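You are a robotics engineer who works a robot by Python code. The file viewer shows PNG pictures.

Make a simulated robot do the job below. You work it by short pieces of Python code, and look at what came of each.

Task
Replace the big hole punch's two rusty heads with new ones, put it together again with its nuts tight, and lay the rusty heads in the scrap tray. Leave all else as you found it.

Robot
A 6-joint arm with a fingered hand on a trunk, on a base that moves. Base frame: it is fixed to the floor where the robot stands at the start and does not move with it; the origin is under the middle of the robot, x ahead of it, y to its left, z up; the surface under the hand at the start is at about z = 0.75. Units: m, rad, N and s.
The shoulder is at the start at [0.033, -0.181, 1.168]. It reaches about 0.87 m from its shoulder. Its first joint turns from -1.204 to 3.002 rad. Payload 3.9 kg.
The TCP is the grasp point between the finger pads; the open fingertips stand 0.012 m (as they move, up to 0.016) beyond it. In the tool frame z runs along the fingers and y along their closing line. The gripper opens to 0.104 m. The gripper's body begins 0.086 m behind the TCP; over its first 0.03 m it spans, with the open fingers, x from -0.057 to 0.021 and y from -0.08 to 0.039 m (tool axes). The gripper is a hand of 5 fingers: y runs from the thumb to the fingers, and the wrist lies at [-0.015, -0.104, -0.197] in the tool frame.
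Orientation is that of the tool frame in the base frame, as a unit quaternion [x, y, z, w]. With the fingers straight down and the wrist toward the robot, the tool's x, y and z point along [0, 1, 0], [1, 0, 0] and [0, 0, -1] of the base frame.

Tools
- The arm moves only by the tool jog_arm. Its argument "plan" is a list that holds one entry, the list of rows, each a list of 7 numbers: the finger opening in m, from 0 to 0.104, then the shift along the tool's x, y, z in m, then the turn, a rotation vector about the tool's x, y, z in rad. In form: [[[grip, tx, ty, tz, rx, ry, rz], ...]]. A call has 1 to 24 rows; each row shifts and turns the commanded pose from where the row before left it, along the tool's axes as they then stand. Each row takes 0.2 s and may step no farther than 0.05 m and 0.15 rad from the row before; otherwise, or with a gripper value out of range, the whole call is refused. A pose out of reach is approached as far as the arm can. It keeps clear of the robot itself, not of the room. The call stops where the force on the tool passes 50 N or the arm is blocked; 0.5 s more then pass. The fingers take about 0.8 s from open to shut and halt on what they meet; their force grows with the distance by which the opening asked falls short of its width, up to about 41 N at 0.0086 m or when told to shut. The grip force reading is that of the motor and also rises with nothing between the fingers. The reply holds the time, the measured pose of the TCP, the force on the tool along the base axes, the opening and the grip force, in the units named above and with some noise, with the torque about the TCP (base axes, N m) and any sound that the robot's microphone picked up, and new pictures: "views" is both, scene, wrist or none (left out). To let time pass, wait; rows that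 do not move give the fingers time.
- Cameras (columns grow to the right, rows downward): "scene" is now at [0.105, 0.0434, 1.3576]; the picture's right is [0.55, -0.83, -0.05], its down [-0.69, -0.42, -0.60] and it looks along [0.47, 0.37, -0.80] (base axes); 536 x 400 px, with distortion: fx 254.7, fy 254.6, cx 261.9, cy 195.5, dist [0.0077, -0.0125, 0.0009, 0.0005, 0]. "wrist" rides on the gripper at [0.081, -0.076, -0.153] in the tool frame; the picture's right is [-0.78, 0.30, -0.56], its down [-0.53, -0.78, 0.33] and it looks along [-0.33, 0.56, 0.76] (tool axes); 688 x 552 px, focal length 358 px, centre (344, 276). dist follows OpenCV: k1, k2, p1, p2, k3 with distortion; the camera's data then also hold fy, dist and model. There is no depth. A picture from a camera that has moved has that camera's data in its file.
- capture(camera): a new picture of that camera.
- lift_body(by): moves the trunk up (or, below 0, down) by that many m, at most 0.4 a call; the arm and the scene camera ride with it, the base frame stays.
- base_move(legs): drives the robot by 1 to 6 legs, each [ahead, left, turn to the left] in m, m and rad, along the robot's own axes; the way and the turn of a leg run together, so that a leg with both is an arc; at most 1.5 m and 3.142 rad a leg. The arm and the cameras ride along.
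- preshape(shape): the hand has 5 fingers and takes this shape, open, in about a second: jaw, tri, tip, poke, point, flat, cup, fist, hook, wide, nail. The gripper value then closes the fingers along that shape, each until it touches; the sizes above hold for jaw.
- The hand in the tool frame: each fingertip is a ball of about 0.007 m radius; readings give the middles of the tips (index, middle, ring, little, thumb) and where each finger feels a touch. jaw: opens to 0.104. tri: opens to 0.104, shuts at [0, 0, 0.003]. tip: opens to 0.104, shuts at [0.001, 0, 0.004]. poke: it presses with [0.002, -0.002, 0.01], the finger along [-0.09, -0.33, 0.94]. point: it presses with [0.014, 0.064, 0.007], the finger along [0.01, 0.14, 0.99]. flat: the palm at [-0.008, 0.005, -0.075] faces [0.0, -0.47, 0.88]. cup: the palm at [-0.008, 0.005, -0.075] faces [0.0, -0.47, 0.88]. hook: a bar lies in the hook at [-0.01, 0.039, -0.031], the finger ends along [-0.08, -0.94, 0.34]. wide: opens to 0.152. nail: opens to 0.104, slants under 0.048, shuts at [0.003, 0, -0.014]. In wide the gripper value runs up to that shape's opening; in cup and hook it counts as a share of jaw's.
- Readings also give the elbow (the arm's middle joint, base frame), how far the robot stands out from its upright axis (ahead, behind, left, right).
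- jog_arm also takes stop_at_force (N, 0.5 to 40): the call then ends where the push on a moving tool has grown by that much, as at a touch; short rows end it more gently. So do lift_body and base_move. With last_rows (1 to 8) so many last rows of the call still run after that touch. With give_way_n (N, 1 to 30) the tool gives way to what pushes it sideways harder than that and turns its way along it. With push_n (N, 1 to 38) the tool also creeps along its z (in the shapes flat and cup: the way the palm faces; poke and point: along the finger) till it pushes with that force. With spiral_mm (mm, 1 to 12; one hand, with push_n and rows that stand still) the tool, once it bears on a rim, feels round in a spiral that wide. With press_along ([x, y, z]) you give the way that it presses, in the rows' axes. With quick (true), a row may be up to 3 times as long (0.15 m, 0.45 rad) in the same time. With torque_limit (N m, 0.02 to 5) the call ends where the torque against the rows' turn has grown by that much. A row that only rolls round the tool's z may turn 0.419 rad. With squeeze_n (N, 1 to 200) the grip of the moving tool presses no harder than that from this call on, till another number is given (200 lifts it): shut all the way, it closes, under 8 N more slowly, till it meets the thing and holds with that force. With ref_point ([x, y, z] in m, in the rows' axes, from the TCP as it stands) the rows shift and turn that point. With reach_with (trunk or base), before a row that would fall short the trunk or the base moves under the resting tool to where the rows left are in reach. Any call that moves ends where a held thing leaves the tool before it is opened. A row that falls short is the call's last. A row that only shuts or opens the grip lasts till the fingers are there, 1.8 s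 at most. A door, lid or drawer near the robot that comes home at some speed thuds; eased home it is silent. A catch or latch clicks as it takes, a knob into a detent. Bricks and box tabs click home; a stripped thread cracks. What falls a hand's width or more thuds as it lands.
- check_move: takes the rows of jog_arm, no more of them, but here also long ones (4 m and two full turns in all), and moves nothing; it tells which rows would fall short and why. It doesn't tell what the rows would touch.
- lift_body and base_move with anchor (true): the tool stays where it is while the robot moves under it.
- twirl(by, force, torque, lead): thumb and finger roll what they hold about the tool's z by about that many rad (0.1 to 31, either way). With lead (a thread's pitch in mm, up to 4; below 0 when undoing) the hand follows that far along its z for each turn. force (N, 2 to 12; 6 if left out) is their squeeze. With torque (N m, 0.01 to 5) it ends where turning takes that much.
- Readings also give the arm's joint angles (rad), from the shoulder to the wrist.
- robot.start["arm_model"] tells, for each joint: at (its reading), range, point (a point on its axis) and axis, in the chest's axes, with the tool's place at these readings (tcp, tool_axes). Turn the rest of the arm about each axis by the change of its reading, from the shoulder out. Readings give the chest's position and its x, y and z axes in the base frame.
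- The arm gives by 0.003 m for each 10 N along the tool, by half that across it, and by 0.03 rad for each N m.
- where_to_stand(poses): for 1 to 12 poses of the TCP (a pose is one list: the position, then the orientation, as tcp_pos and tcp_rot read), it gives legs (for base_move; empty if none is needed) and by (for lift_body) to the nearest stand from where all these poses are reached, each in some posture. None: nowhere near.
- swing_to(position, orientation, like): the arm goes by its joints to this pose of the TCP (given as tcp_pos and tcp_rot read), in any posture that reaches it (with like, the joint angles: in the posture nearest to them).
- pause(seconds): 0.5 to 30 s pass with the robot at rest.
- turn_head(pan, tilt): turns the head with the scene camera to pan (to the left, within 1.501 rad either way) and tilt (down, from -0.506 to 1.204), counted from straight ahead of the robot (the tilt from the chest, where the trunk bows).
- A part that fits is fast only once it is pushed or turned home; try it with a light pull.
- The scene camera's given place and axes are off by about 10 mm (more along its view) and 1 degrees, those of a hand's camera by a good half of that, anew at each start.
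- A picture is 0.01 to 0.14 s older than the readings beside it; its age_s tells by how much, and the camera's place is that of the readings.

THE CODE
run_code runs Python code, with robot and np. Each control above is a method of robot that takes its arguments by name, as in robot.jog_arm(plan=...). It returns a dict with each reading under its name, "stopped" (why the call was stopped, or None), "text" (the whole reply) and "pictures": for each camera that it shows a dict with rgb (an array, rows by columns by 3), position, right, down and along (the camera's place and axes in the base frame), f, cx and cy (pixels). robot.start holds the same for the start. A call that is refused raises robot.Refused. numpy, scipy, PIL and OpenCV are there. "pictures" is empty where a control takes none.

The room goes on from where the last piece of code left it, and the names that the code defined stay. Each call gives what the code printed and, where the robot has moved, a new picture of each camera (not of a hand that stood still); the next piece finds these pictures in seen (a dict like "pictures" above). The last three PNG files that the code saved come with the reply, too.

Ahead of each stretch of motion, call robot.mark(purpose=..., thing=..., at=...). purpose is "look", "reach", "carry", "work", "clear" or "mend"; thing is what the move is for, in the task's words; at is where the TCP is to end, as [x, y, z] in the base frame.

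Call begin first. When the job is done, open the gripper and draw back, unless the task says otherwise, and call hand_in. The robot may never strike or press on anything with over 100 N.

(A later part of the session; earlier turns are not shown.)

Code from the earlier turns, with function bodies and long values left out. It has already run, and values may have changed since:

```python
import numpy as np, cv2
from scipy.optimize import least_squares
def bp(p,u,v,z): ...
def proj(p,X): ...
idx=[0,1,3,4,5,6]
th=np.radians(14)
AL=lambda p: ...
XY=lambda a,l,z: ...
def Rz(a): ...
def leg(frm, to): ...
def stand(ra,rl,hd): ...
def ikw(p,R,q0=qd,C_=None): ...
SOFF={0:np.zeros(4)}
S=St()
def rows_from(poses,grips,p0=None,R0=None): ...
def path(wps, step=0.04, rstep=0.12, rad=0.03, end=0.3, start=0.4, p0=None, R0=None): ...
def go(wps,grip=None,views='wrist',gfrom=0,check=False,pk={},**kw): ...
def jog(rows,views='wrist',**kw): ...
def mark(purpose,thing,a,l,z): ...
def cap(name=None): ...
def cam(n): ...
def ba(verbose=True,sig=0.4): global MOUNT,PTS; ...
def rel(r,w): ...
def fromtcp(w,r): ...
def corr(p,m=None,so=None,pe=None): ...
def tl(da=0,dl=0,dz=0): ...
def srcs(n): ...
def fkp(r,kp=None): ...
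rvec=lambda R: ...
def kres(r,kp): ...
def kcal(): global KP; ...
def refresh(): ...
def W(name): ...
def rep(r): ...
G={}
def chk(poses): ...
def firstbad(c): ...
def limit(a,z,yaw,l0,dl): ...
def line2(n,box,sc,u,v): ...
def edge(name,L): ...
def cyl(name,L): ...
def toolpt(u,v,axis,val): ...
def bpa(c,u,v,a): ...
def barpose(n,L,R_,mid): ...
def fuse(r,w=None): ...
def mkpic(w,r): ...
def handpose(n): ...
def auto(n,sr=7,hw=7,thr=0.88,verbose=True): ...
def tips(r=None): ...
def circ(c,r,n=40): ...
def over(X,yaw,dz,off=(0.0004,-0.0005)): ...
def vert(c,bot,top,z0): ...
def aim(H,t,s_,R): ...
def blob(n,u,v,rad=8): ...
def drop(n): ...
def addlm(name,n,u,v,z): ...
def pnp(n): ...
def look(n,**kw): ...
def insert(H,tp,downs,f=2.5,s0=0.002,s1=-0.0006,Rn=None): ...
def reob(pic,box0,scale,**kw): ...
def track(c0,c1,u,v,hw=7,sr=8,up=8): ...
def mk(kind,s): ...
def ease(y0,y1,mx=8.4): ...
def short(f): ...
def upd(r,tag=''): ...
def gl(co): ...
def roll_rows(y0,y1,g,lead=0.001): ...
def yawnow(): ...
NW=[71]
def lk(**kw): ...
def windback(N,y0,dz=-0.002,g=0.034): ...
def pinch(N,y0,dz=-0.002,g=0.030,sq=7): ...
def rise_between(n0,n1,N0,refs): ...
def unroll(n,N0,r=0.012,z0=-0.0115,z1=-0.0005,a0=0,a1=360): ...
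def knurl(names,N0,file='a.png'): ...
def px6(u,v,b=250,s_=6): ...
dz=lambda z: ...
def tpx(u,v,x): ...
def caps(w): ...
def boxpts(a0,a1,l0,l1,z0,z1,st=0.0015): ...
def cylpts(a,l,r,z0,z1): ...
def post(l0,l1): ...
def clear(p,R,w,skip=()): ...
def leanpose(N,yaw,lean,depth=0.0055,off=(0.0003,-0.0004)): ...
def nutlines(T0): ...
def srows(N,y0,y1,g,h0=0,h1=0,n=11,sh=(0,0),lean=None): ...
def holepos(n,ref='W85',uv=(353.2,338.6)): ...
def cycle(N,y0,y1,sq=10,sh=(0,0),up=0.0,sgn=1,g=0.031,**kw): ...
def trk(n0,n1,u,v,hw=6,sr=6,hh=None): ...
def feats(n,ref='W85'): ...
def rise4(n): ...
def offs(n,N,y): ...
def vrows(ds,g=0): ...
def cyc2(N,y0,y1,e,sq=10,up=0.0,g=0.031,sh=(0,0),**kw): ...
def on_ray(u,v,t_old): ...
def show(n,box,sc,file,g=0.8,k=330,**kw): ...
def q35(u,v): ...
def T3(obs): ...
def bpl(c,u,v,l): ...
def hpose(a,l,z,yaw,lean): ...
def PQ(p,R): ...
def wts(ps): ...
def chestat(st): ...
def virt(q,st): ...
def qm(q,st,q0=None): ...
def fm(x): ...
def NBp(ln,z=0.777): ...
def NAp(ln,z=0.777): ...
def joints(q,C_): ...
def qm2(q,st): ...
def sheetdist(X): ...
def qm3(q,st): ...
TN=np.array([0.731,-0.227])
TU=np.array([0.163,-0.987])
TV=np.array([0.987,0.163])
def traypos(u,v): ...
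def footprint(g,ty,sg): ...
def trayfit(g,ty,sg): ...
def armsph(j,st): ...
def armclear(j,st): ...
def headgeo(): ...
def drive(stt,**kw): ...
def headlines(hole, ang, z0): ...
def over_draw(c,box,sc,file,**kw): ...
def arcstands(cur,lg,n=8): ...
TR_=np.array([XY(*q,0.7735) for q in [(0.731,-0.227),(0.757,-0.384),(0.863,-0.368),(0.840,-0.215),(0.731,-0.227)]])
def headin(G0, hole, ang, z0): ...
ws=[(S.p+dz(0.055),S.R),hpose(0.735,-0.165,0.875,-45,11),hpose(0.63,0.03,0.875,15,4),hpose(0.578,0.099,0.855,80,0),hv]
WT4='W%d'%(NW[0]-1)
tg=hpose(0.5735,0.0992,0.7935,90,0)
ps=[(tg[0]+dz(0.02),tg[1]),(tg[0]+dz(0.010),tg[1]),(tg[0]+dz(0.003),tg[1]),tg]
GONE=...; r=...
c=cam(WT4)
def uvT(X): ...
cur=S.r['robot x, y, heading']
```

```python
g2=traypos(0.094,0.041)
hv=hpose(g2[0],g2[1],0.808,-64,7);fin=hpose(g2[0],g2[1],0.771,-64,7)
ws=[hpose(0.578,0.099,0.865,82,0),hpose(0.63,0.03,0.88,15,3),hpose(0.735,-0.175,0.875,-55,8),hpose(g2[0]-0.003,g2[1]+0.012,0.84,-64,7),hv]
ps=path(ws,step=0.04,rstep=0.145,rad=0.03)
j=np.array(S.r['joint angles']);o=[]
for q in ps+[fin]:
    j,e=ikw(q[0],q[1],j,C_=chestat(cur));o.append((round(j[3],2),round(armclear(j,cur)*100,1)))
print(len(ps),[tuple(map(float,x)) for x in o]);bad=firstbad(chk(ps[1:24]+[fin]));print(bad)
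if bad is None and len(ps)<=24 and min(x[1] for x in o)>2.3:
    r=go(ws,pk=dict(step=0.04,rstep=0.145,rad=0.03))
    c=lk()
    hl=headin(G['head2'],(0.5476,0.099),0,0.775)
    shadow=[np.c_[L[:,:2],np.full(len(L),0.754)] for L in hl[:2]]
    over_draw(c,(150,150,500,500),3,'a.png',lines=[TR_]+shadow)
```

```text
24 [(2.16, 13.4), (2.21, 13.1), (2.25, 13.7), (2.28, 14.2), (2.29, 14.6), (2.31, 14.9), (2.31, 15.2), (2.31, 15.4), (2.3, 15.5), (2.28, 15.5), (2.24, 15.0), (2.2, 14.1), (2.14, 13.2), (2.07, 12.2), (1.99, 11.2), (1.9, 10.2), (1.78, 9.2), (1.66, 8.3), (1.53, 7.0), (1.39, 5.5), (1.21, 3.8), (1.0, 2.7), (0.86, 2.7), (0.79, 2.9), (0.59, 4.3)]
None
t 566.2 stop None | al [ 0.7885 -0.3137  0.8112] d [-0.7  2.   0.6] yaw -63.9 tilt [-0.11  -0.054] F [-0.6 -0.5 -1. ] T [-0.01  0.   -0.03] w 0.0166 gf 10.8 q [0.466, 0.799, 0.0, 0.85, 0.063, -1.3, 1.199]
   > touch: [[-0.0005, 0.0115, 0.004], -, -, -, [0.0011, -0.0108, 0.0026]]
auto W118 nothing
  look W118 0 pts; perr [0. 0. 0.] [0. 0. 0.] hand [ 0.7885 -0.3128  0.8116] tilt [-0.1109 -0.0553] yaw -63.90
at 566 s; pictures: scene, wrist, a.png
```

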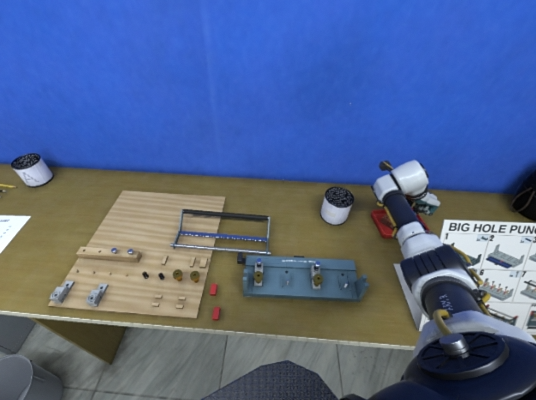

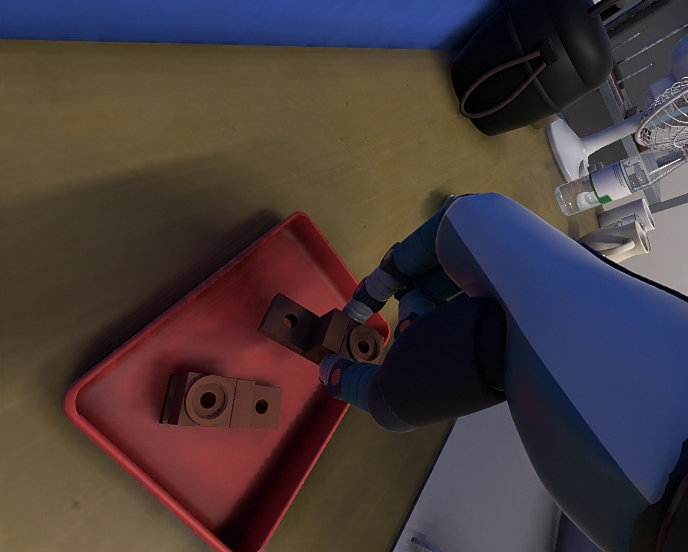

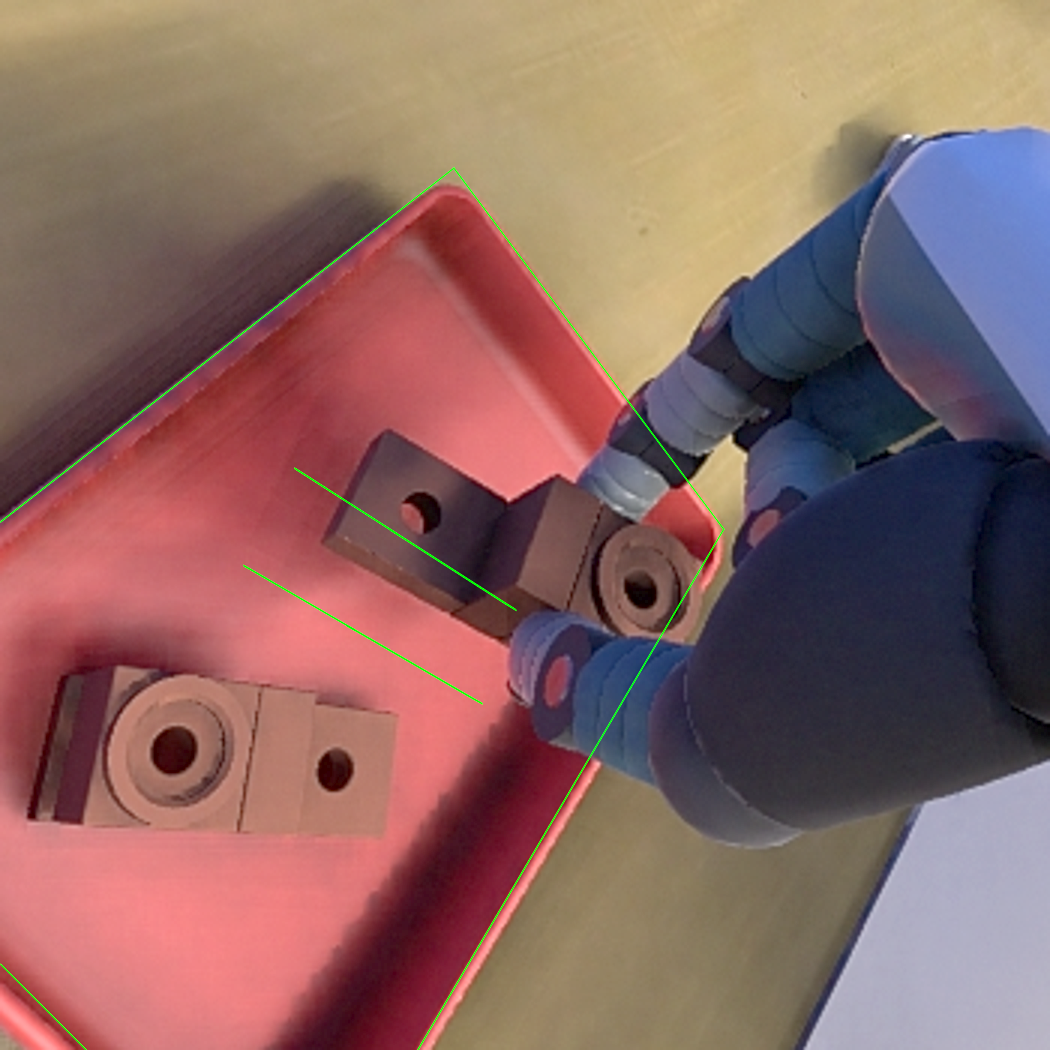

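```python
r=jog(vrows([-0.005]*5+[-0.003]*5),views='wrist',stop_at_force=3)
c=lk();print(r['fingertips'])
over_draw(c,(150,150,500,500),3,'a.png',lines=[TR_])
```

```text
t 568.7 stop stopped in row 10: the force on the tool changed by as much as was asked; the commanded pose now lies on the row's line, as far along as the tool got | al [ 0.7887 -0.3136  0.7769] d [0.6 1.8 0.5] yaw -63.9 tilt [-0.111 -0.055] F [-0.2 -0.6  0.1] T [ 0.02 -0.01  0.04] w 0.0169 gf 11.1 q [0.527, 0.745, 0.0, 0.682, -0.007, -1.176, 1.204]
   > touch: [[-0.0003, 0.0109, 0.0042], -, -, -, [0.0, -0.0111, 0.0027]]
   > stopped in row 10: the force on the tool changed by as much as was asked; the commanded pose now lies on the row's line, as far along as the tool got
auto W119 nothing
  look W119 0 pts; perr [0. 0. 0.] [0. 0. 0.] hand [ 0.7888 -0.3124  0.7773] tilt [-0.1096 -0.0545] yaw -63.88
[[0.0004, 0.015, 0.004], [-0.0079, -0.0015, -0.0585], [-0.0251, -0.005, -0.0648], [-0.0367, -0.0052, -0.07], [-0.0002, -0.0161, 0.0031]]
at 569 s; pictures: scene, wrist, a.png
```

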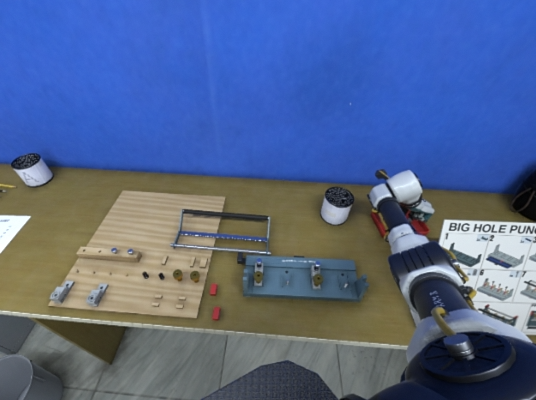

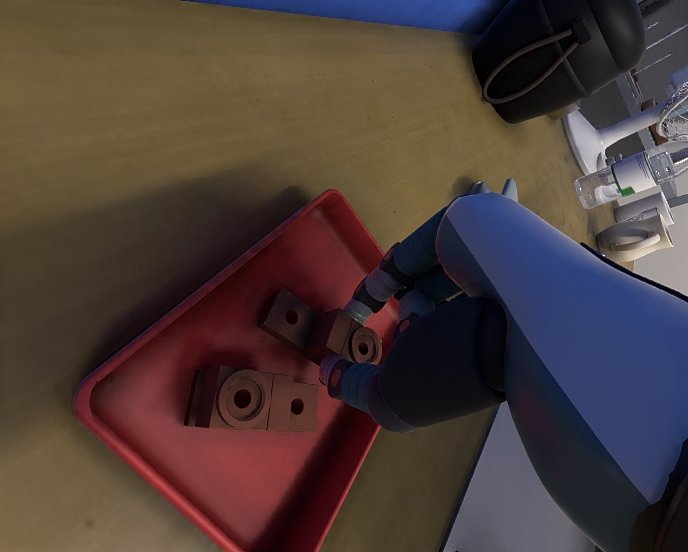

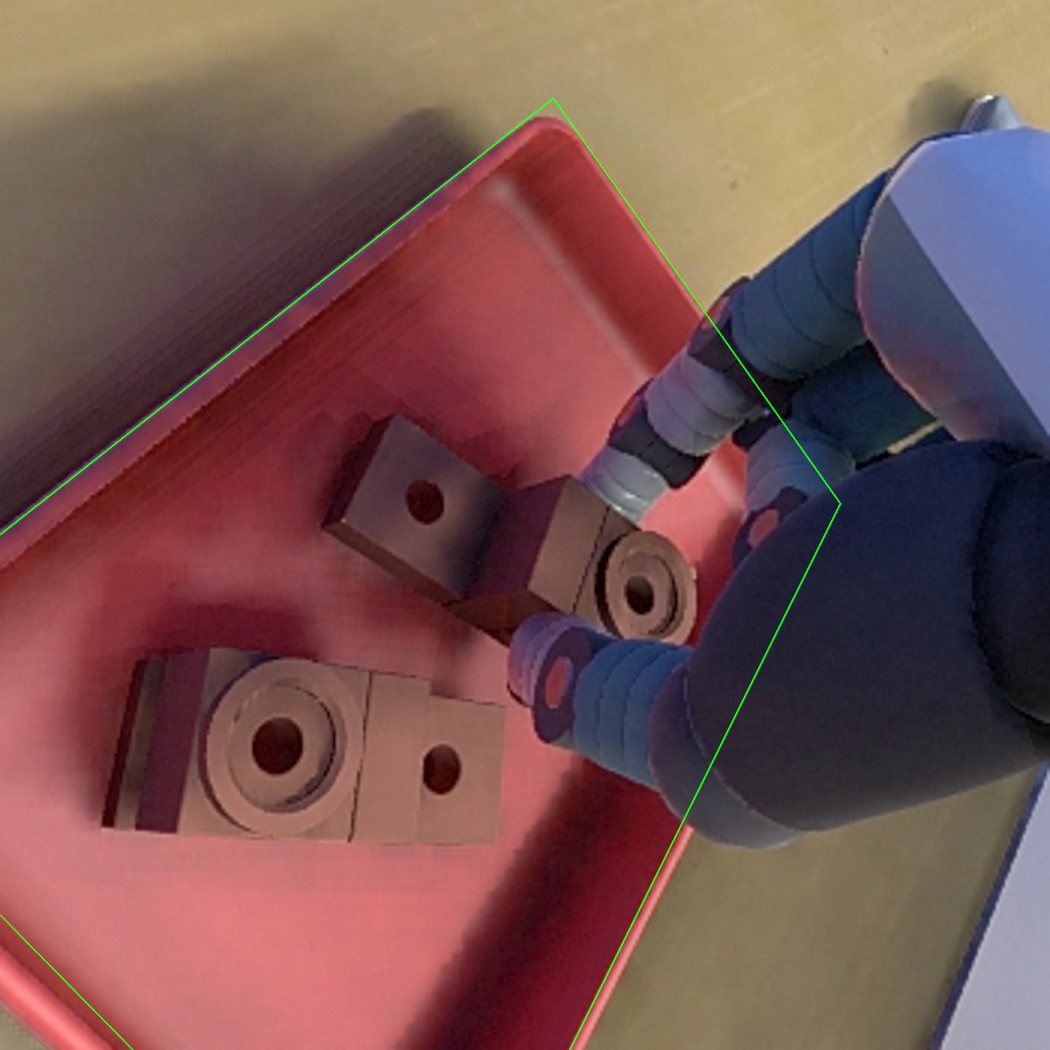

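```python
def newgrip(hole,s_,ln,z=0.777,ang=178.3):
    d=np.array([np.cos(np.radians(ang)),np.sin(np.radians(ang))]);g=np.array(hole)+s_*d
    return hpose(g[0],g[1],z,ang-90,ln)
HA=(0.5177,0.7074);HB=(0.5146,0.6088)
LA=-6
def tasks(dzu=0.05):
    return dict(NA=[newgrip(HA,0.026,LA,z) for z in(0.777,0.86)],H2=[hpose(0.5736,0.099,z,-90,LA) for z in(0.793,0.86)],NB=[newgrip(HB,0.034,14,z) for z in(0.777,0.86)],H4=[hpose(0.582,-0.0607,z,-90,14) for z in(0.793,0.865)])
TK=tasks()
for stt in [(-0.04,0.42,38),(-0.05,0.41,39),(-0.045,0.40,40),(-0.05,0.42,37),(-0.035,0.43,37),(-0.055,0.39,40),(-0.06,0.38,41)]:
    st=stand(*stt);print(stt,{k:[fm(qm2(q,st)[0]) for q in v] for k,v in TK.items()})
st=stand(-0.045,0.41,39)
seq=[hpose(0.6,0.3,0.88,20,0),hpose(0.52,0.6,0.87,80,0),TK['NA'][1],TK['NA'][0],TK['NA'][1],hpose(0.56,0.45,0.875,30,LA),hpose(0.58,0.25,0.875,-40,LA),TK['H2'][1],TK['H2'][0],TK['H2'][1],hpose(0.56,0.35,0.875,10,5),TK['NB'][1],TK['NB'][0],TK['NB'][1]]
def vchk(seq,st):
    return chk([virt(q,st) for q in seq])['text'].split('fingertips')[0][:600]
print(vchk([hpose(0.58,0.1,0.87,-20,0)]+seq[:9],st))
print(vchk([hpose(0.58,0.1,0.87,-20,0),hpose(0.56,0.35,0.875,10,5)]+seq[11:]+[hpose(0.56,0.35,0.875,10,14),hpose(0.58,0.1,0.875,-60,14)]+TK['H4'][::-1],st))
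```

```text
(-0.04, 0.42, 38) {'NA': [' 0.18', ' 0.19'], 'H2': [' 0.28', ' 0.25'], 'NB': [' 0.08', ' 0.10'], 'H4': [' 0.26', ' 0.30']}
(-0.05, 0.41, 39) {'NA': [' 0.22', ' 0.22'], 'H2': [' 0.27', ' 0.23'], 'NB': [' 0.11', ' 0.13'], 'H4': [' 0.18', ' 0.30']}
(-0.045, 0.4, 40) {'NA': [' 0.21', ' 0.21'], 'H2': [' 0.26', ' 0.20'], 'NB': [' 0.10', ' 0.12'], 'H4': [' 0.37', ' 0.29']}
(-0.05, 0.42, 37) {'NA': [' 0.20', ' 0.19'], 'H2': [' 0.27', ' 0.17'], 'NB': [' 0.09', ' 0.11'], 'H4': ['-0.15', ' 0.32']}
(-0.035, 0.43, 37) {'NA': [' 0.16', ' 0.17'], 'H2': [' 0.29', ' 0.23'], 'NB': [' 0.07', ' 0.09'], 'H4': [' 0.24', ' 0.31']}
(-0.055, 0.39, 40) {'NA': [' 0.24', ' 0.23'], 'H2': [' 0.24', ' 0.16'], 'NB': [' 0.11', ' 0.13'], 'H4': [' 0.27', ' 0.26']}
(-0.06, 0.38, 41) {'NA': [' 0.26', ' 0.25'], 'H2': [' 0.23', ' 0.15'], 'NB': [' 0.13', ' 0.15'], 'H4': [' 0.27', ' 0.26']}
would fall short: row 1, 2, 3 (row 1: the arm can't take that pose from this posture; short by 0.07 m and 0.262 rad; another posture of the arm reaches the last pose; with reach_with the robot looks for a place from which the rows are in reach)

would fall short: row 1, 2, 3 (row 1: the arm can't take that pose from this posture; short by 0.07 m and 0.262 rad; another posture of the arm reaches the last pose; with reach_with the robot looks for a place from which the rows are in reach)
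at 569 s; pictures: scene, wrist
```

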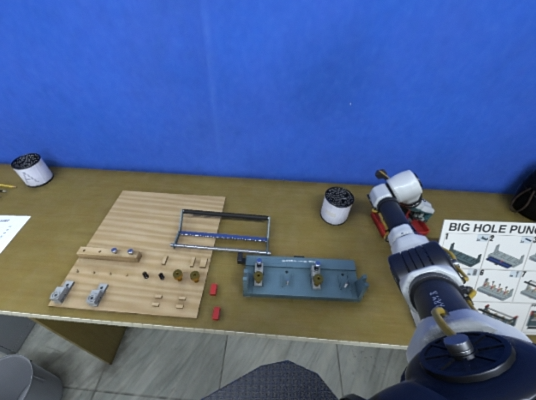

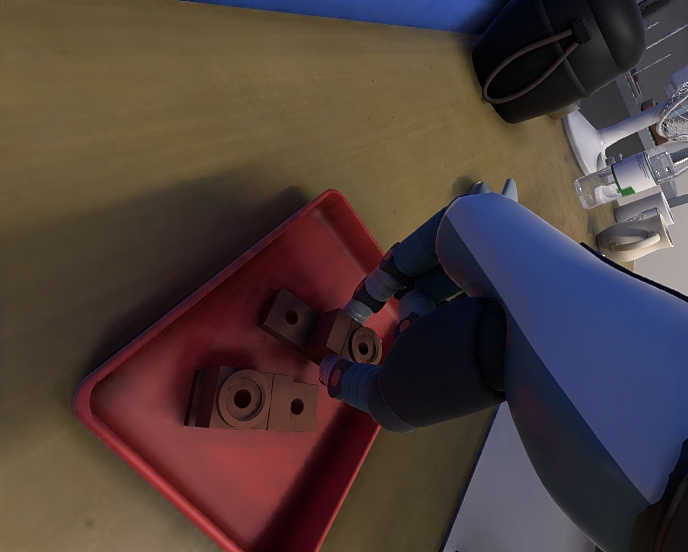

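```python
st=stand(-0.052,0.395,40)
def jpath(ps,st,j0):
    j=np.array(j0);o=[]
    for q in ps:
        j,e=ikw(q[0],q[1],j,C_=chestat(st));o.append(np.r_[j[idx],e])
    return np.array(o)
def report(ps,st,j0):
    J=jpath(ps,st,j0);print(len(ps),'min',np.round(J.min(0),2),'max',np.round(J.max(0),3),'step',np.round(np.abs(np.diff(J[:,:6],axis=0)).max(0),2))
A0,A1=TK['NA'];B0,B1=TK['NB']
wsA=[hpose(0.50,0.70,0.85,85,LA),hpose(0.63,0.56,0.87,5,LA),hpose(0.60,0.33,0.88,-70,LA),hpose(0.575,0.13,0.88,-90,LA),hpose(0.5736,0.099,0.83,-90,LA)]
psA=path(wsA,step=0.04,rstep=0.14,rad=0.04,p0=A0[0],R0=A0[1]);jA=qm2(A0,st)[1];report(psA,st,jA)
wsB=[hpose(0.49,0.60,0.85,85,14),hpose(0.63,0.47,0.87,5,14),hpose(0.60,0.22,0.885,-70,14),hpose(0.583,-0.03,0.88,-90,14),hpose(0.582,-0.0607,0.83,-90,14)]
psB=path(wsB,step=0.04,rstep=0.14,rad=0.04,p0=B0[0],R0=B0[1]);jB=qm2(B0,st)[1];report(psB,st,jB)
print(vchk([TK['H2'][0]]+psA[::-1][::2]+[A0],st))
print(vchk([TK['H4'][0]]+psB[::-1][::2]+[B0],st))
```

```text
30 min [-0.12 -0.04  0.99 -0.42 -2.01 -0.79  0.  ] max [ 0.773  1.034  1.697  0.504 -1.314  2.329  0.018] step [0.13 0.16 0.11 0.21 0.1  0.18]
31 min [ 0.14 -0.01  0.85 -0.43 -2.01 -0.88  0.  ] max [ 0.58   1.108  1.756  0.542 -1.349  1.739  0.025] step [0.08 0.1  0.12 0.14 0.09 0.13]
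would fall short: row 4, 5, 6 (row 4: joint 5 at its end (1 is at the shoulder); short by 0.026 m and 0.035 rad; another posture of the arm reaches the last pose; with reach_with the robot looks for a place from which the rows are in reach)

would fall short: row 5, 6, 7, 8 (row 5: joint 5 at its end (1 is at the shoulder); short by 0.031 m and 0.035 rad; another posture of the arm reaches the last pose; with reach_with the robot looks for a place from which the rows are in reach)
at 569 s; pictures: scene, wrist
```

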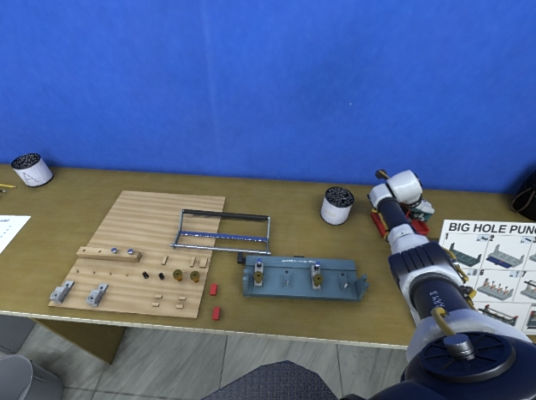

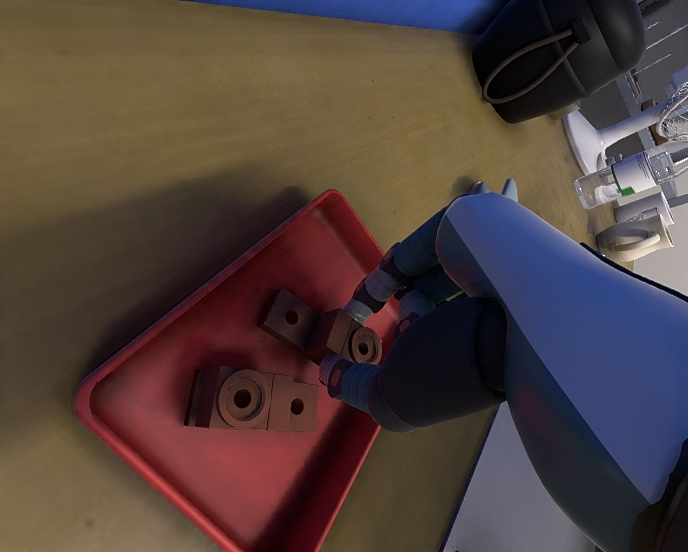

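```python
for ln in (LA,14):
    print('lean',ln,'yaw:',list(range(-90,61,15)))
    for l_ in (0.55,0.45,0.35,0.27,0.2,0.12,0.03,-0.06):
        for a_ in (0.58,0.64):
            print('%5.2f %4.2f'%(l_,a_),*[fm(max(-1,qm3(hpose(a_,l_,0.872,y,ln),st)[0])) for y in range(-90,61,15)])
```

```text
lean -6 yaw: [-90, -75, -60, -45, -30, -15, 0, 15, 30, 45, 60]
 0.55 0.58  0.02  0.01  0.00  0.01  0.03  0.07  0.13  0.20  0.28  0.36  0.41
 0.55 0.64 -0.35 -0.22  0.08  0.09  0.12  0.16  0.21  0.27  0.34  0.39  0.43
 0.45 0.58 -0.26  0.06  0.16  0.19  0.23  0.30  0.39  0.50  0.60  0.66  0.63
 0.45 0.64  0.17  0.21  0.23  0.26  0.30  0.36  0.44  0.52  0.60  0.66  0.63
 0.35 0.58 -0.37  0.00  0.10  0.21  0.32  0.46  0.58  0.58  0.50  0.43  0.45
 0.35 0.64  0.07  0.14  0.23  0.33  0.43  0.55  0.67  0.73  0.65  0.62  0.64
 0.27 0.58 -0.41 -0.23  0.10  0.24  0.45  0.37 -0.35 -0.56 -0.58 -0.33 -0.29
 0.27 0.64  0.04  0.13  0.23  0.35  0.51  0.61  0.46  0.34  0.29  0.33  0.41
 0.20 0.58 -0.37  0.03  0.21  0.23 -0.44 -0.67 -0.81 -0.88 -0.82 -0.42 -0.34
 0.20 0.64  0.06  0.16  0.29  0.47  0.39 -0.26 -0.41 -0.45 -0.25  0.05  0.26
 0.12 0.58  0.07 -0.23 -0.47 -0.67 -0.85 -1.00 -1.00 -1.00 -0.52 -0.48 -0.80
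 0.12 0.64  0.14  0.27  0.37 -0.41 -0.54 -0.76 -0.83 -0.71 -0.41 -0.07  0.21
 0.03 0.58 -0.43 -0.65 -0.81 -0.97 -1.00 -1.00 -0.87 -1.00 -1.00 -0.69 -0.39
 0.03 0.64  0.32  0.16 -0.42 -0.73 -0.89 -0.90 -0.55 -0.34 -0.37  0.14 -0.41
-0.06 0.58 -0.69 -0.85 -1.00 -1.00 -1.00 -0.91 -0.88 -0.84 -0.66  0.08 -0.44
-0.06 0.64  0.27 -0.36 -0.64 -0.78 -0.76 -0.65 -0.53 -0.02 -0.31 -0.57 -0.70
lean 14 yaw: [-90, -75, -60, -45, -30, -15, 0, 15, 30, 45, 60]
 0.55 0.58 -0.36 -0.30 -0.10  0.02  0.01  0.01  0.02  0.05  0.09  0.16  0.24
 0.55 0.64 -0.55 -0.49 -0.40 -0.27  0.07  0.09  0.10  0.13  0.18  0.24  0.31
 0.45 0.58 -0.29 -0.25  0.04  0.14  0.16  0.17  0.21  0.26  0.35  0.45  0.57
 0.45 0.64 -0.42 -0.39  0.04  0.22  0.23  0.24  0.28  0.33  0.40  0.49  0.58
 0.35 0.58 -0.51 -0.39 -0.23  0.08  0.18  0.28  0.38  0.49  0.58  0.56  0.52
 0.35 0.64 -0.22  0.13  0.16  0.23  0.32  0.40  0.50  0.59  0.70  0.76  0.66
 0.27 0.58 -0.57 -0.43 -0.27  0.06  0.17  0.30  0.47  0.52 -0.25 -0.49 -0.59
 0.27 0.64  0.08  0.08  0.14  0.21  0.31  0.41  0.55  0.67  0.52  0.37  0.27
 0.20 0.58 -0.54 -0.40 -0.24  0.09  0.25  0.46 -0.25 -0.62 -0.77 -0.92 -0.54
 0.20 0.64  0.07  0.09  0.15  0.24  0.35  0.50  0.49  0.23 -0.36 -0.50 -0.28
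 0.12 0.58 -0.41 -0.26  0.10  0.32 -0.40 -0.60 -0.79 -0.97 -1.00 -1.00 -0.83
 0.12 0.64  0.13  0.15  0.22  0.33  0.48  0.19 -0.45 -0.69 -0.83 -0.41 -0.33
 0.03 0.58  0.04  0.21 -0.33 -0.59 -0.76 -0.93 -1.00 -1.00 -0.66 -0.70 -0.59
 0.03 0.64  0.17  0.29  0.37  0.33 -0.34 -0.55 -0.85 -0.96 -0.58 -0.94 -0.59
-0.06 0.58  0.26 -0.26 -0.55 -0.78 -0.96 -1.00 -1.00 -0.61 -0.60 -0.48 -0.78
-0.06 0.64 -0.35  0.26  0.37 -0.21 -0.52 -0.73 -0.82 -0.37 -0.59 -0.45  0.13
at 569 s; pictures: none, as the robot has not moved
```

```python
wsA=[hpose(0.50,0.70,0.85,85,LA),hpose(0.63,0.55,0.87,15,LA),hpose(0.66,0.30,0.875,-45,LA),hpose(0.635,0.135,0.87,-78,LA),hpose(0.580,0.10,0.848,-90,LA),hpose(0.5736,0.099,0.825,-90,LA)]
psA=path(wsA,step=0.04,rstep=0.14,rad=0.04,p0=A0[0],R0=A0[1]);report(psA,st,jA)
wsB=[hpose(0.49,0.60,0.85,85,14),hpose(0.63,0.47,0.87,25,14),hpose(0.66,0.25,0.875,-30,14),hpose(0.65,0.06,0.875,-60,14),hpose(0.60,-0.05,0.862,-87,14),hpose(0.582,-0.0607,0.825,-90,14)]
psB=path(wsB,step=0.04,rstep=0.14,rad=0.04,p0=B0[0],R0=B0[1]);report(psB,st,jB)
print(vchk([TK['H2'][0]]+psA[::-1][::2]+[A0],st))
print(vchk([TK['H4'][0]]+psB[::-1][::2]+[B0],st))
cur=S.r['robot x, y, heading']
pre=virt(newgrip(HA,0.026,LA,0.875),st);print(AL(pre[0]))
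ws=[(S.p+dz(0.055),S.R),hpose(0.745,-0.19,0.875,-55,6),hpose(0.70,0.05,0.88,5,0),pre]
ps=path(ws,step=0.045,rstep=0.145,rad=0.04);report(ps,cur,S.r['joint angles'])
J=jpath(ps,cur,S.r['joint angles']);print([round(float(armclear(np.insert(j[:6],2,0),cur))*100,1) for j in J]);print(firstbad(chk(ps[:24])))
lg=leg(cur,st);print(lg)
for s_ in arcstands(cur,lg): print(np.round(AL(np.r_[s_[:2],0])[:2],3),np.round(AL(joints(np.insert(J[-1,:6],2,0),chestat(s_))[2]),3))
```

```text
27 min [-0.11 -0.04  1.   -0.14 -1.85 -0.79  0.  ] max [ 0.773  1.022  1.621  0.504 -1.323  2.312  0.   ] step [0.14 0.09 0.11 0.14 0.08 0.21]
28 min [ 0.25 -0.01  0.83 -0.19 -1.71 -0.88  0.  ] max [ 0.505  1.027  1.755  0.384 -1.348  1.602  0.   ] step [0.04 0.08 0.09 0.08 0.08 0.12]
every row is in reach

every row is in reach

[0.7203 0.3504 0.878 ]
23 min [ 0.09 -0.05  0.7   0.   -1.68 -0.68  0.  ] max [ 0.805  0.848  2.01   0.487 -1.202  1.312  0.   ] step [0.15 0.08 0.29 0.08 0.14 0.15]
[3.7, 2.8, 3.4, 5.1, 6.8, 7.9, 8.9, 10.1, 11.3, 12.7, 14.2, 15.8, 17.0, 18.4, 20.1, 22.0, 24.0, 26.0, 28.0, 29.9, 31.7, 32.9, 33.5]
None
[-0.013411361604125446, 0.29314166229505395, 0.21347779607693795]
[0.122 0.16 ] [0.72  0.35  0.878]
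[0.1   0.195] [0.692 0.404 0.878]
[0.078 0.231] [0.663 0.457 0.878]
[0.054 0.265] [0.632 0.51  0.878]
[0.029 0.299] [0.599 0.561 0.878]
[0.003 0.332] [0.565 0.611 0.878]
[-0.024  0.364] [0.529 0.66  0.878]
[-0.052  0.395] [0.492 0.708 0.878]
at 569 s; pictures: scene, wrist
```

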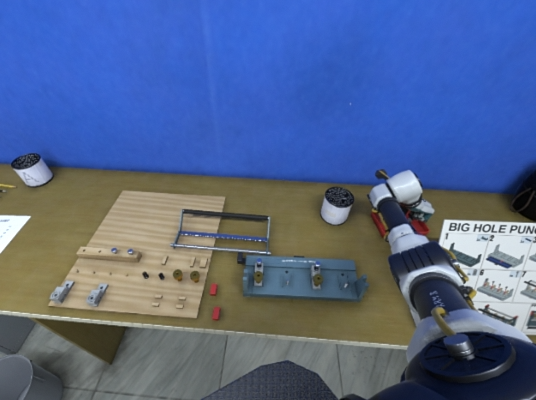

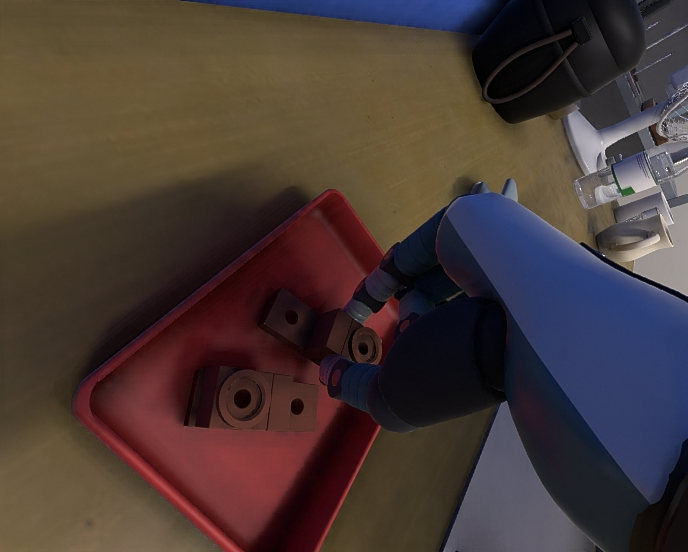

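```python
mark('clear','rusty head 2',0.789,-0.312,0.83)
r=jog([[0.034,0,0,0,0,0,0]],views='wrist')
c=lk();over_draw(c,(100,150,500,550),2.5,'b.png',lines=[TR_])
mark('reach','first new head',0.492,0.708,0.78)
ws[0]=(S.p+dz(0.055),S.R)
r=go(ws,grip=0.036,pk=dict(step=0.045,rstep=0.145,rad=0.04),views='none')
r=drive((-0.052,0.395,40))
S.st=3;SOFF[3]=np.zeros(4)
c=lk()
over_draw(c,(130,200,430,480),4,'a.png',lines=headlines(HA,178.3,0.7585))
```

```text
t 570.1 stop None | al [ 0.7894 -0.3131  0.7775] d [-0.3  1.4 -0.3] yaw -63.9 tilt [-0.109 -0.054] F [0.3 0.3 0.4] T [-0.01  0.02 -0.01] w 0.0337 gf 0.1 q [0.531, 0.744, 0.0, 0.679, -0.009, -1.175, 1.204]
   > mean force: [0.12, -0.08, -0.24]
auto W120 nothing
  look W120 0 pts; perr [0. 0. 0.] [0. 0. 0.] hand [ 0.789  -0.3121  0.7773] tilt [-0.1098 -0.0544] yaw -63.90
t 575.8 stop None | al [0.7185 0.3493 0.8759] d [0.8 0.6 0.7] yaw 76.0 tilt [-0.102  0.027] F [ 0.3 -0.2 -1.1] T [-0.01  0.03 -0.01] w 0.0338 gf 0.0 q [0.791, -0.044, 0.0, 1.236, 0.483, -1.569, -0.674]
leg [-0.013  0.293  0.213]
t 578.3 stop None | al [0.4914 0.704  0.8769] d [ 0.6  0.5 -0.2] yaw 88.2 tilt [-0.105  0.005] F [-0.9 -0.1 -0.5] T [-0.02 -0.03 -0.01] w 0.0338 gf 0.0 q [0.791, -0.045, 0.0, 1.236, 0.483, -1.569, -0.674]
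stand [-0.0532  0.3933] 40.2
  look W121 2 pts; perr [0. 0. 0.] [0. 0. 0.] hand [0.4914 0.7038 0.8769] tilt [-0.1047  0.0036] yaw 88.17
at 578 s; pictures: scene, wrist, b.png, a.png
```

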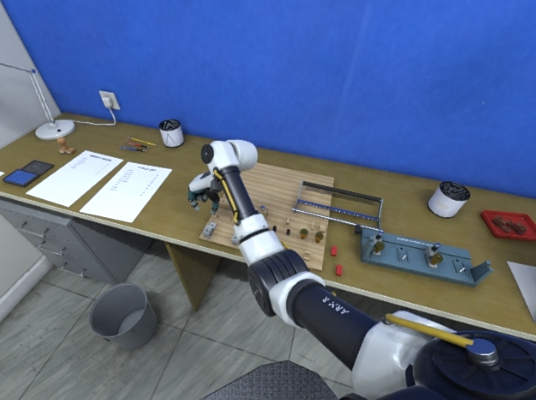

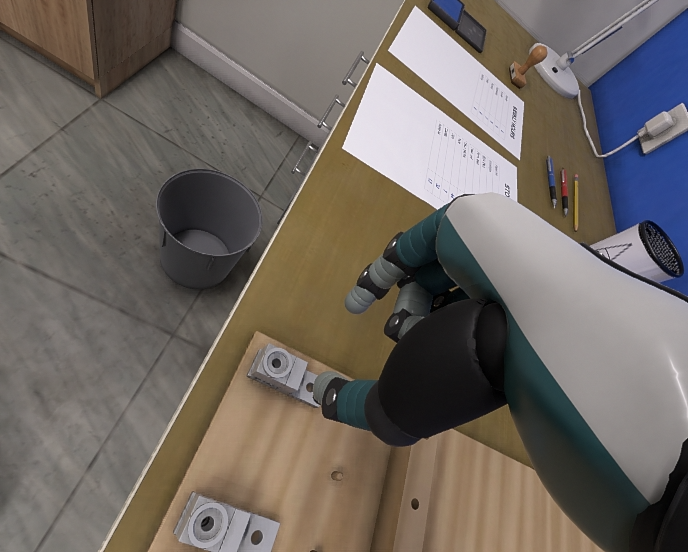

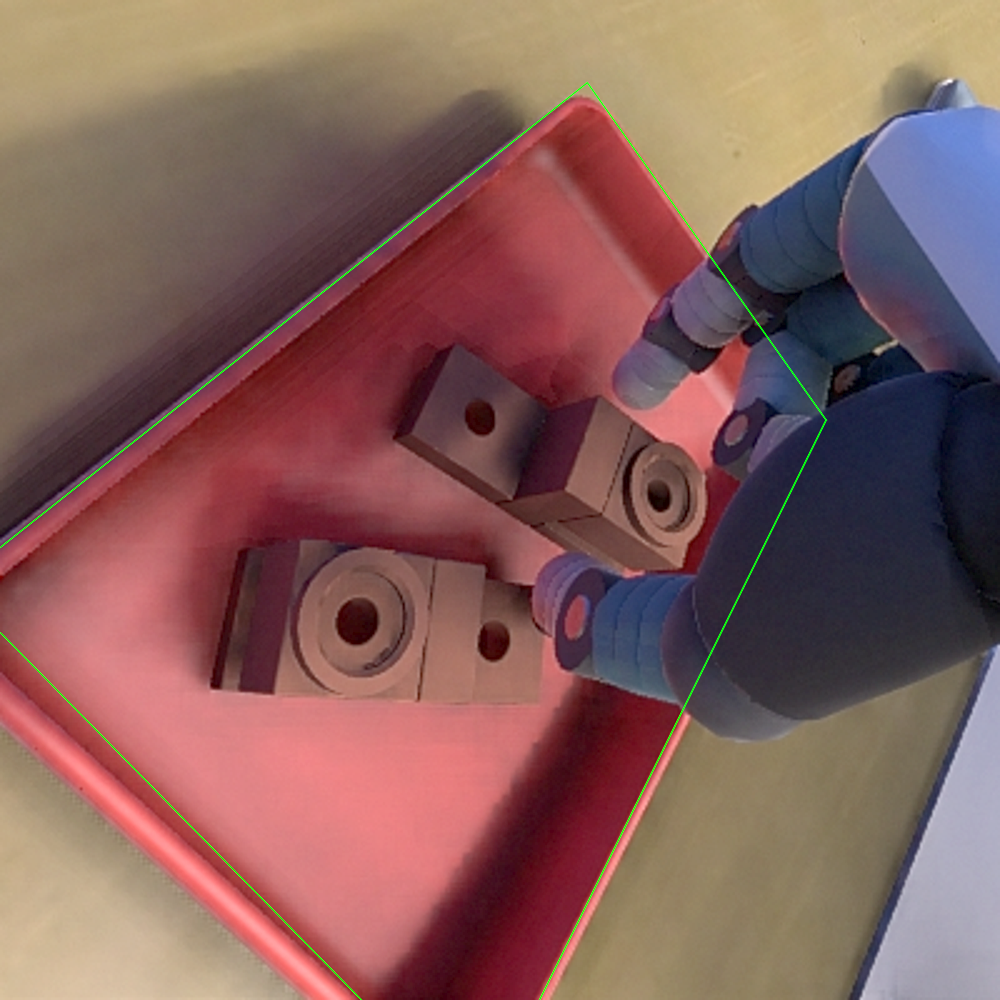

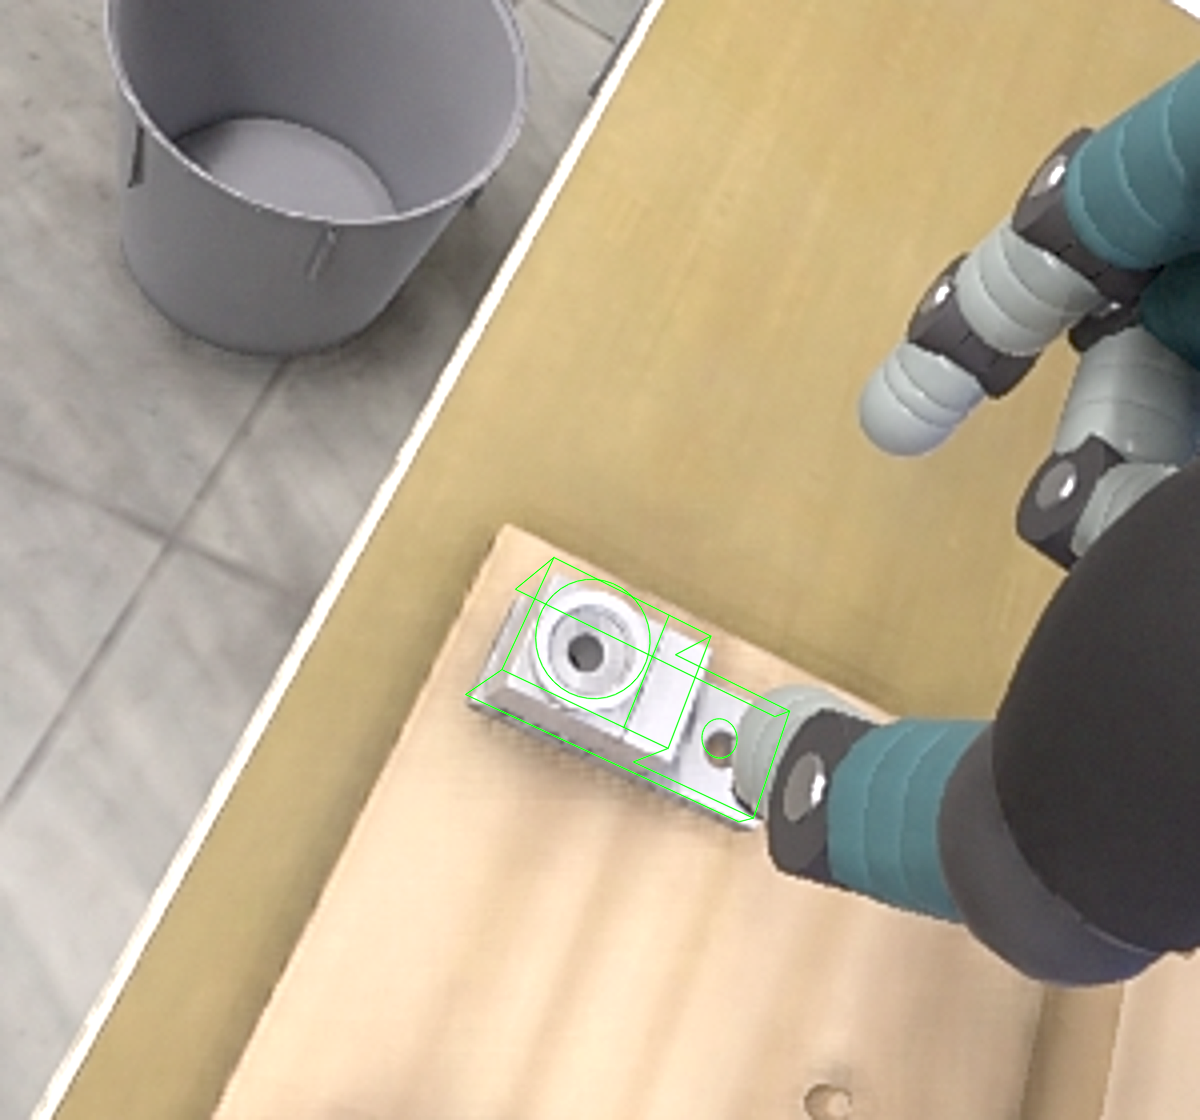

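```python
HM_=dict(s_tab=-0.012,s_web=0.0135,s_seam=0.0225,s_end=0.0465,z_tab=0.007,z_top=0.025,z_s0=0.006,z_s1=0.011,hw=0.011,s_bore=0.035)
def hpt(name,m=None):
    m=m or HM_
    if name=='hole': return np.array([0,0,m['z_tab']])
    if name=='bore': return np.array([m['s_bore'],0,m['z_top']])
    s_,z_,sd=name.split('_')
    return np.array([m['s_'+s_],{'p':1,'m':-1}[sd]*m['hw'],0 if z_=='0' else m['z_'+z_]])
def hR(ang): # head frame: x from the hole to the block, z up, y to its left
    return Rz(th+np.radians(ang))
# W80: head B, block toward -a; the side seen is -l, which is +y of the head
o80={k:(u/8+10,v/8) for k,(u,v) in dict(end_top_p=(205,320),end_top_m=(105,30),seam_top_p=(643,385),seam_top_m=(555,120),web_top_p=(815,415),web_top_m=(718,148),web_tab_p=(808,602),tab_tab_p=(1183,641),tab_tab_m=(1095,408),tab_0_p=(1175,710),seam_0_p=(638,655),web_0_p=(803,672),end_s0_p=(212,560),end_0_p=(222,622),end_s1_p=(222,497),seam_s1_p=(640,553),seam_s0_p=(638,603),hole=(972,502),bore=(370,207)).items()}
o116={k:(u/6+220,v/6+250) for k,(u,v) in dict(tab_tab_p=(368,248),tab_tab_m=(255,462),web_tab_p=(597,398),web_tab_m=(520,598),web_top_p=(703,348),web_top_m=(622,565),seam_top_p=(788,405),hole=(430,418),bore=(864,578),tab_0_m=(228,478)).items()}
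o88={k:(u/9+160,v/9) for k,(u,v) in dict(tab_tab_p=(143,110),tab_tab_m=(283,550),tab_0_p=(72,190),tab_0_m=(222,612),web_tab_m=(668,622),web_top_p=(740,63),web_top_m=(858,483),seam_top_p=(877,120),seam_top_m=(985,510),end_top_m=(1238,580),end_s1_m=(1080,683),end_0_m=(1010,752),bore=(1075,362)).items()}
keys=list(HM_)
sets=[('W80',o80,(HB[0],HB[1],178.3,0.7585)),('W116',o116,(0.5476,0.099,0,0.775)),('W88',o88,(0.5476,0.099,0,0.775))]
def resH(x):
    m=dict(zip(keys,x[:10]));o=[]
    for i,(n_,ob_,p0) in enumerate(sets):
        a,l,an,z=x[10+4*i:14+4*i];c=cam(n_)
        X=np.array([XY(a,l,z)+hR(an)@hpt(k,m) for k in ob_]);o.append((proj(c,X)-np.array(list(ob_.values()))).ravel()/0.3);o.append([(z-p0[3])/0.001])
    return np.concatenate(o)
x0=np.r_[list(HM_.values()),np.concatenate([s_[2] for s_ in sets])]
sol=least_squares(resH,x0,x_scale=np.r_[[0.001]*10,[0.001,0.001,1,0.001]*3],loss='soft_l1')
print(dict(zip(keys,np.round(sol.x[:10]*1000,2))),sol.x[10:].reshape(3,4),np.std(sol.fun))
```

```text
{'s_tab': np.float64(-11.84), 's_web': np.float64(14.1), 's_seam': np.float64(24.07), 's_end': np.float64(46.88), 'z_tab': np.float64(7.15), 'z_top': np.float64(24.11), 'z_s0': np.float64(5.1), 'z_s1': np.float64(9.83), 'hw': np.float64(10.73), 's_bore': np.float64(36.1)} [[  0.5153   0.6093 178.1625   0.7592]
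 [  0.5476   0.0995  -0.3721   0.7735]
 [  0.5474   0.0995  -0.0224   0.7752]] 1.9082033952739927
at 578 s; pictures: none, as the robot has not moved
```

```python
HM_=dict(zip(keys,sol.x[:10]))
def headlines(hole,ang,z0,T_=None):
    R_,p_=(hR(ang),XY(hole[0],hole[1],z0)) if T_ is None else (T_[1],T_[0])
    P=lambda k: p_+R_@hpt(k)
    L=[np.array([P(k+'_'+sd) for k in ['tab_0','tab_tab','web_tab','web_top','end_top','end_s1','seam_s1','seam_s0','end_s0','end_0','tab_0']]) for sd in 'pm']
    for k in ['tab_tab','web_top','seam_top','end_top','end_0']: L.append(np.array([P(k+'_p'),P(k+'_m')]))
    t=np.linspace(0,2*np.pi,40);cc=lambda c_,r_: np.array([p_+R_@(c_+r_*np.array([np.cos(x),np.sin(x),0])) for x in t])
    return L+[cc(hpt('hole'),0.0037),cc(hpt('bore'),0.0033),cc(hpt('bore')+dz(0.003),0.011)]
def fitflat(n,ob_,p0):
    c=cam(n)
    fn=lambda x:(proj(c,np.array([XY(x[0],x[1],p0[3])+hR(x[2])@hpt(k) for k in ob_]))-np.array(list(ob_.values()))).ravel()
    s_=least_squares(fn,p0[:3],x_scale=[0.001,0.001,1]);return s_.x,np.std(s_.fun)
oA={k:(u/4+130,v/4+200) for k,(u,v) in dict(end_top_p=(505,678),end_top_m=(553,572),web_top_p=(672,758),web_top_m=(711,642),bore=(586,653),hole=(720,748),end_0_p=(468,703)).items()}
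xA,e_=fitflat('W121',oA,(HA[0],HA[1],178.3,0.7588));print(xA,e_)
tg=newgrip(xA[:2],0.0255,LA,0.7765,ang=178.3)
print(AL(tg[0]))
ps=path([(tg[0]+dz(0.035),tg[1])],step=0.03,end=0.5)
r=jog(rows_from(ps,[0.036]*len(ps)),views='wrist')
c=lk();over_draw(c,(220,250,420,430),6,'a.png',lines=headlines(xA[:2],xA[2],0.7588))
```

```text
[  0.5184   0.7061 178.7676] 0.5316356091290124
[0.4932 0.7069 0.7795]
t 579.6 stop None | al [0.494  0.7073 0.8136] d [-1.2 -0.6  0.1] yaw 88.1 tilt [-0.107  0.006] F [ 0.5 -0.8 -0.9] T [ 0.01 -0.01  0.02] w 0.0338 gf 0.1 q [0.773, -0.042, 0.0, 1.063, 0.494, -1.401, -0.764]
  look W122 2 pts; perr [0. 0. 0.] [0. 0. 0.] hand [0.4932 0.7068 0.8138] tilt [-0.1057  0.004 ] yaw 88.11
at 580 s; pictures: scene, wrist, a.png
```

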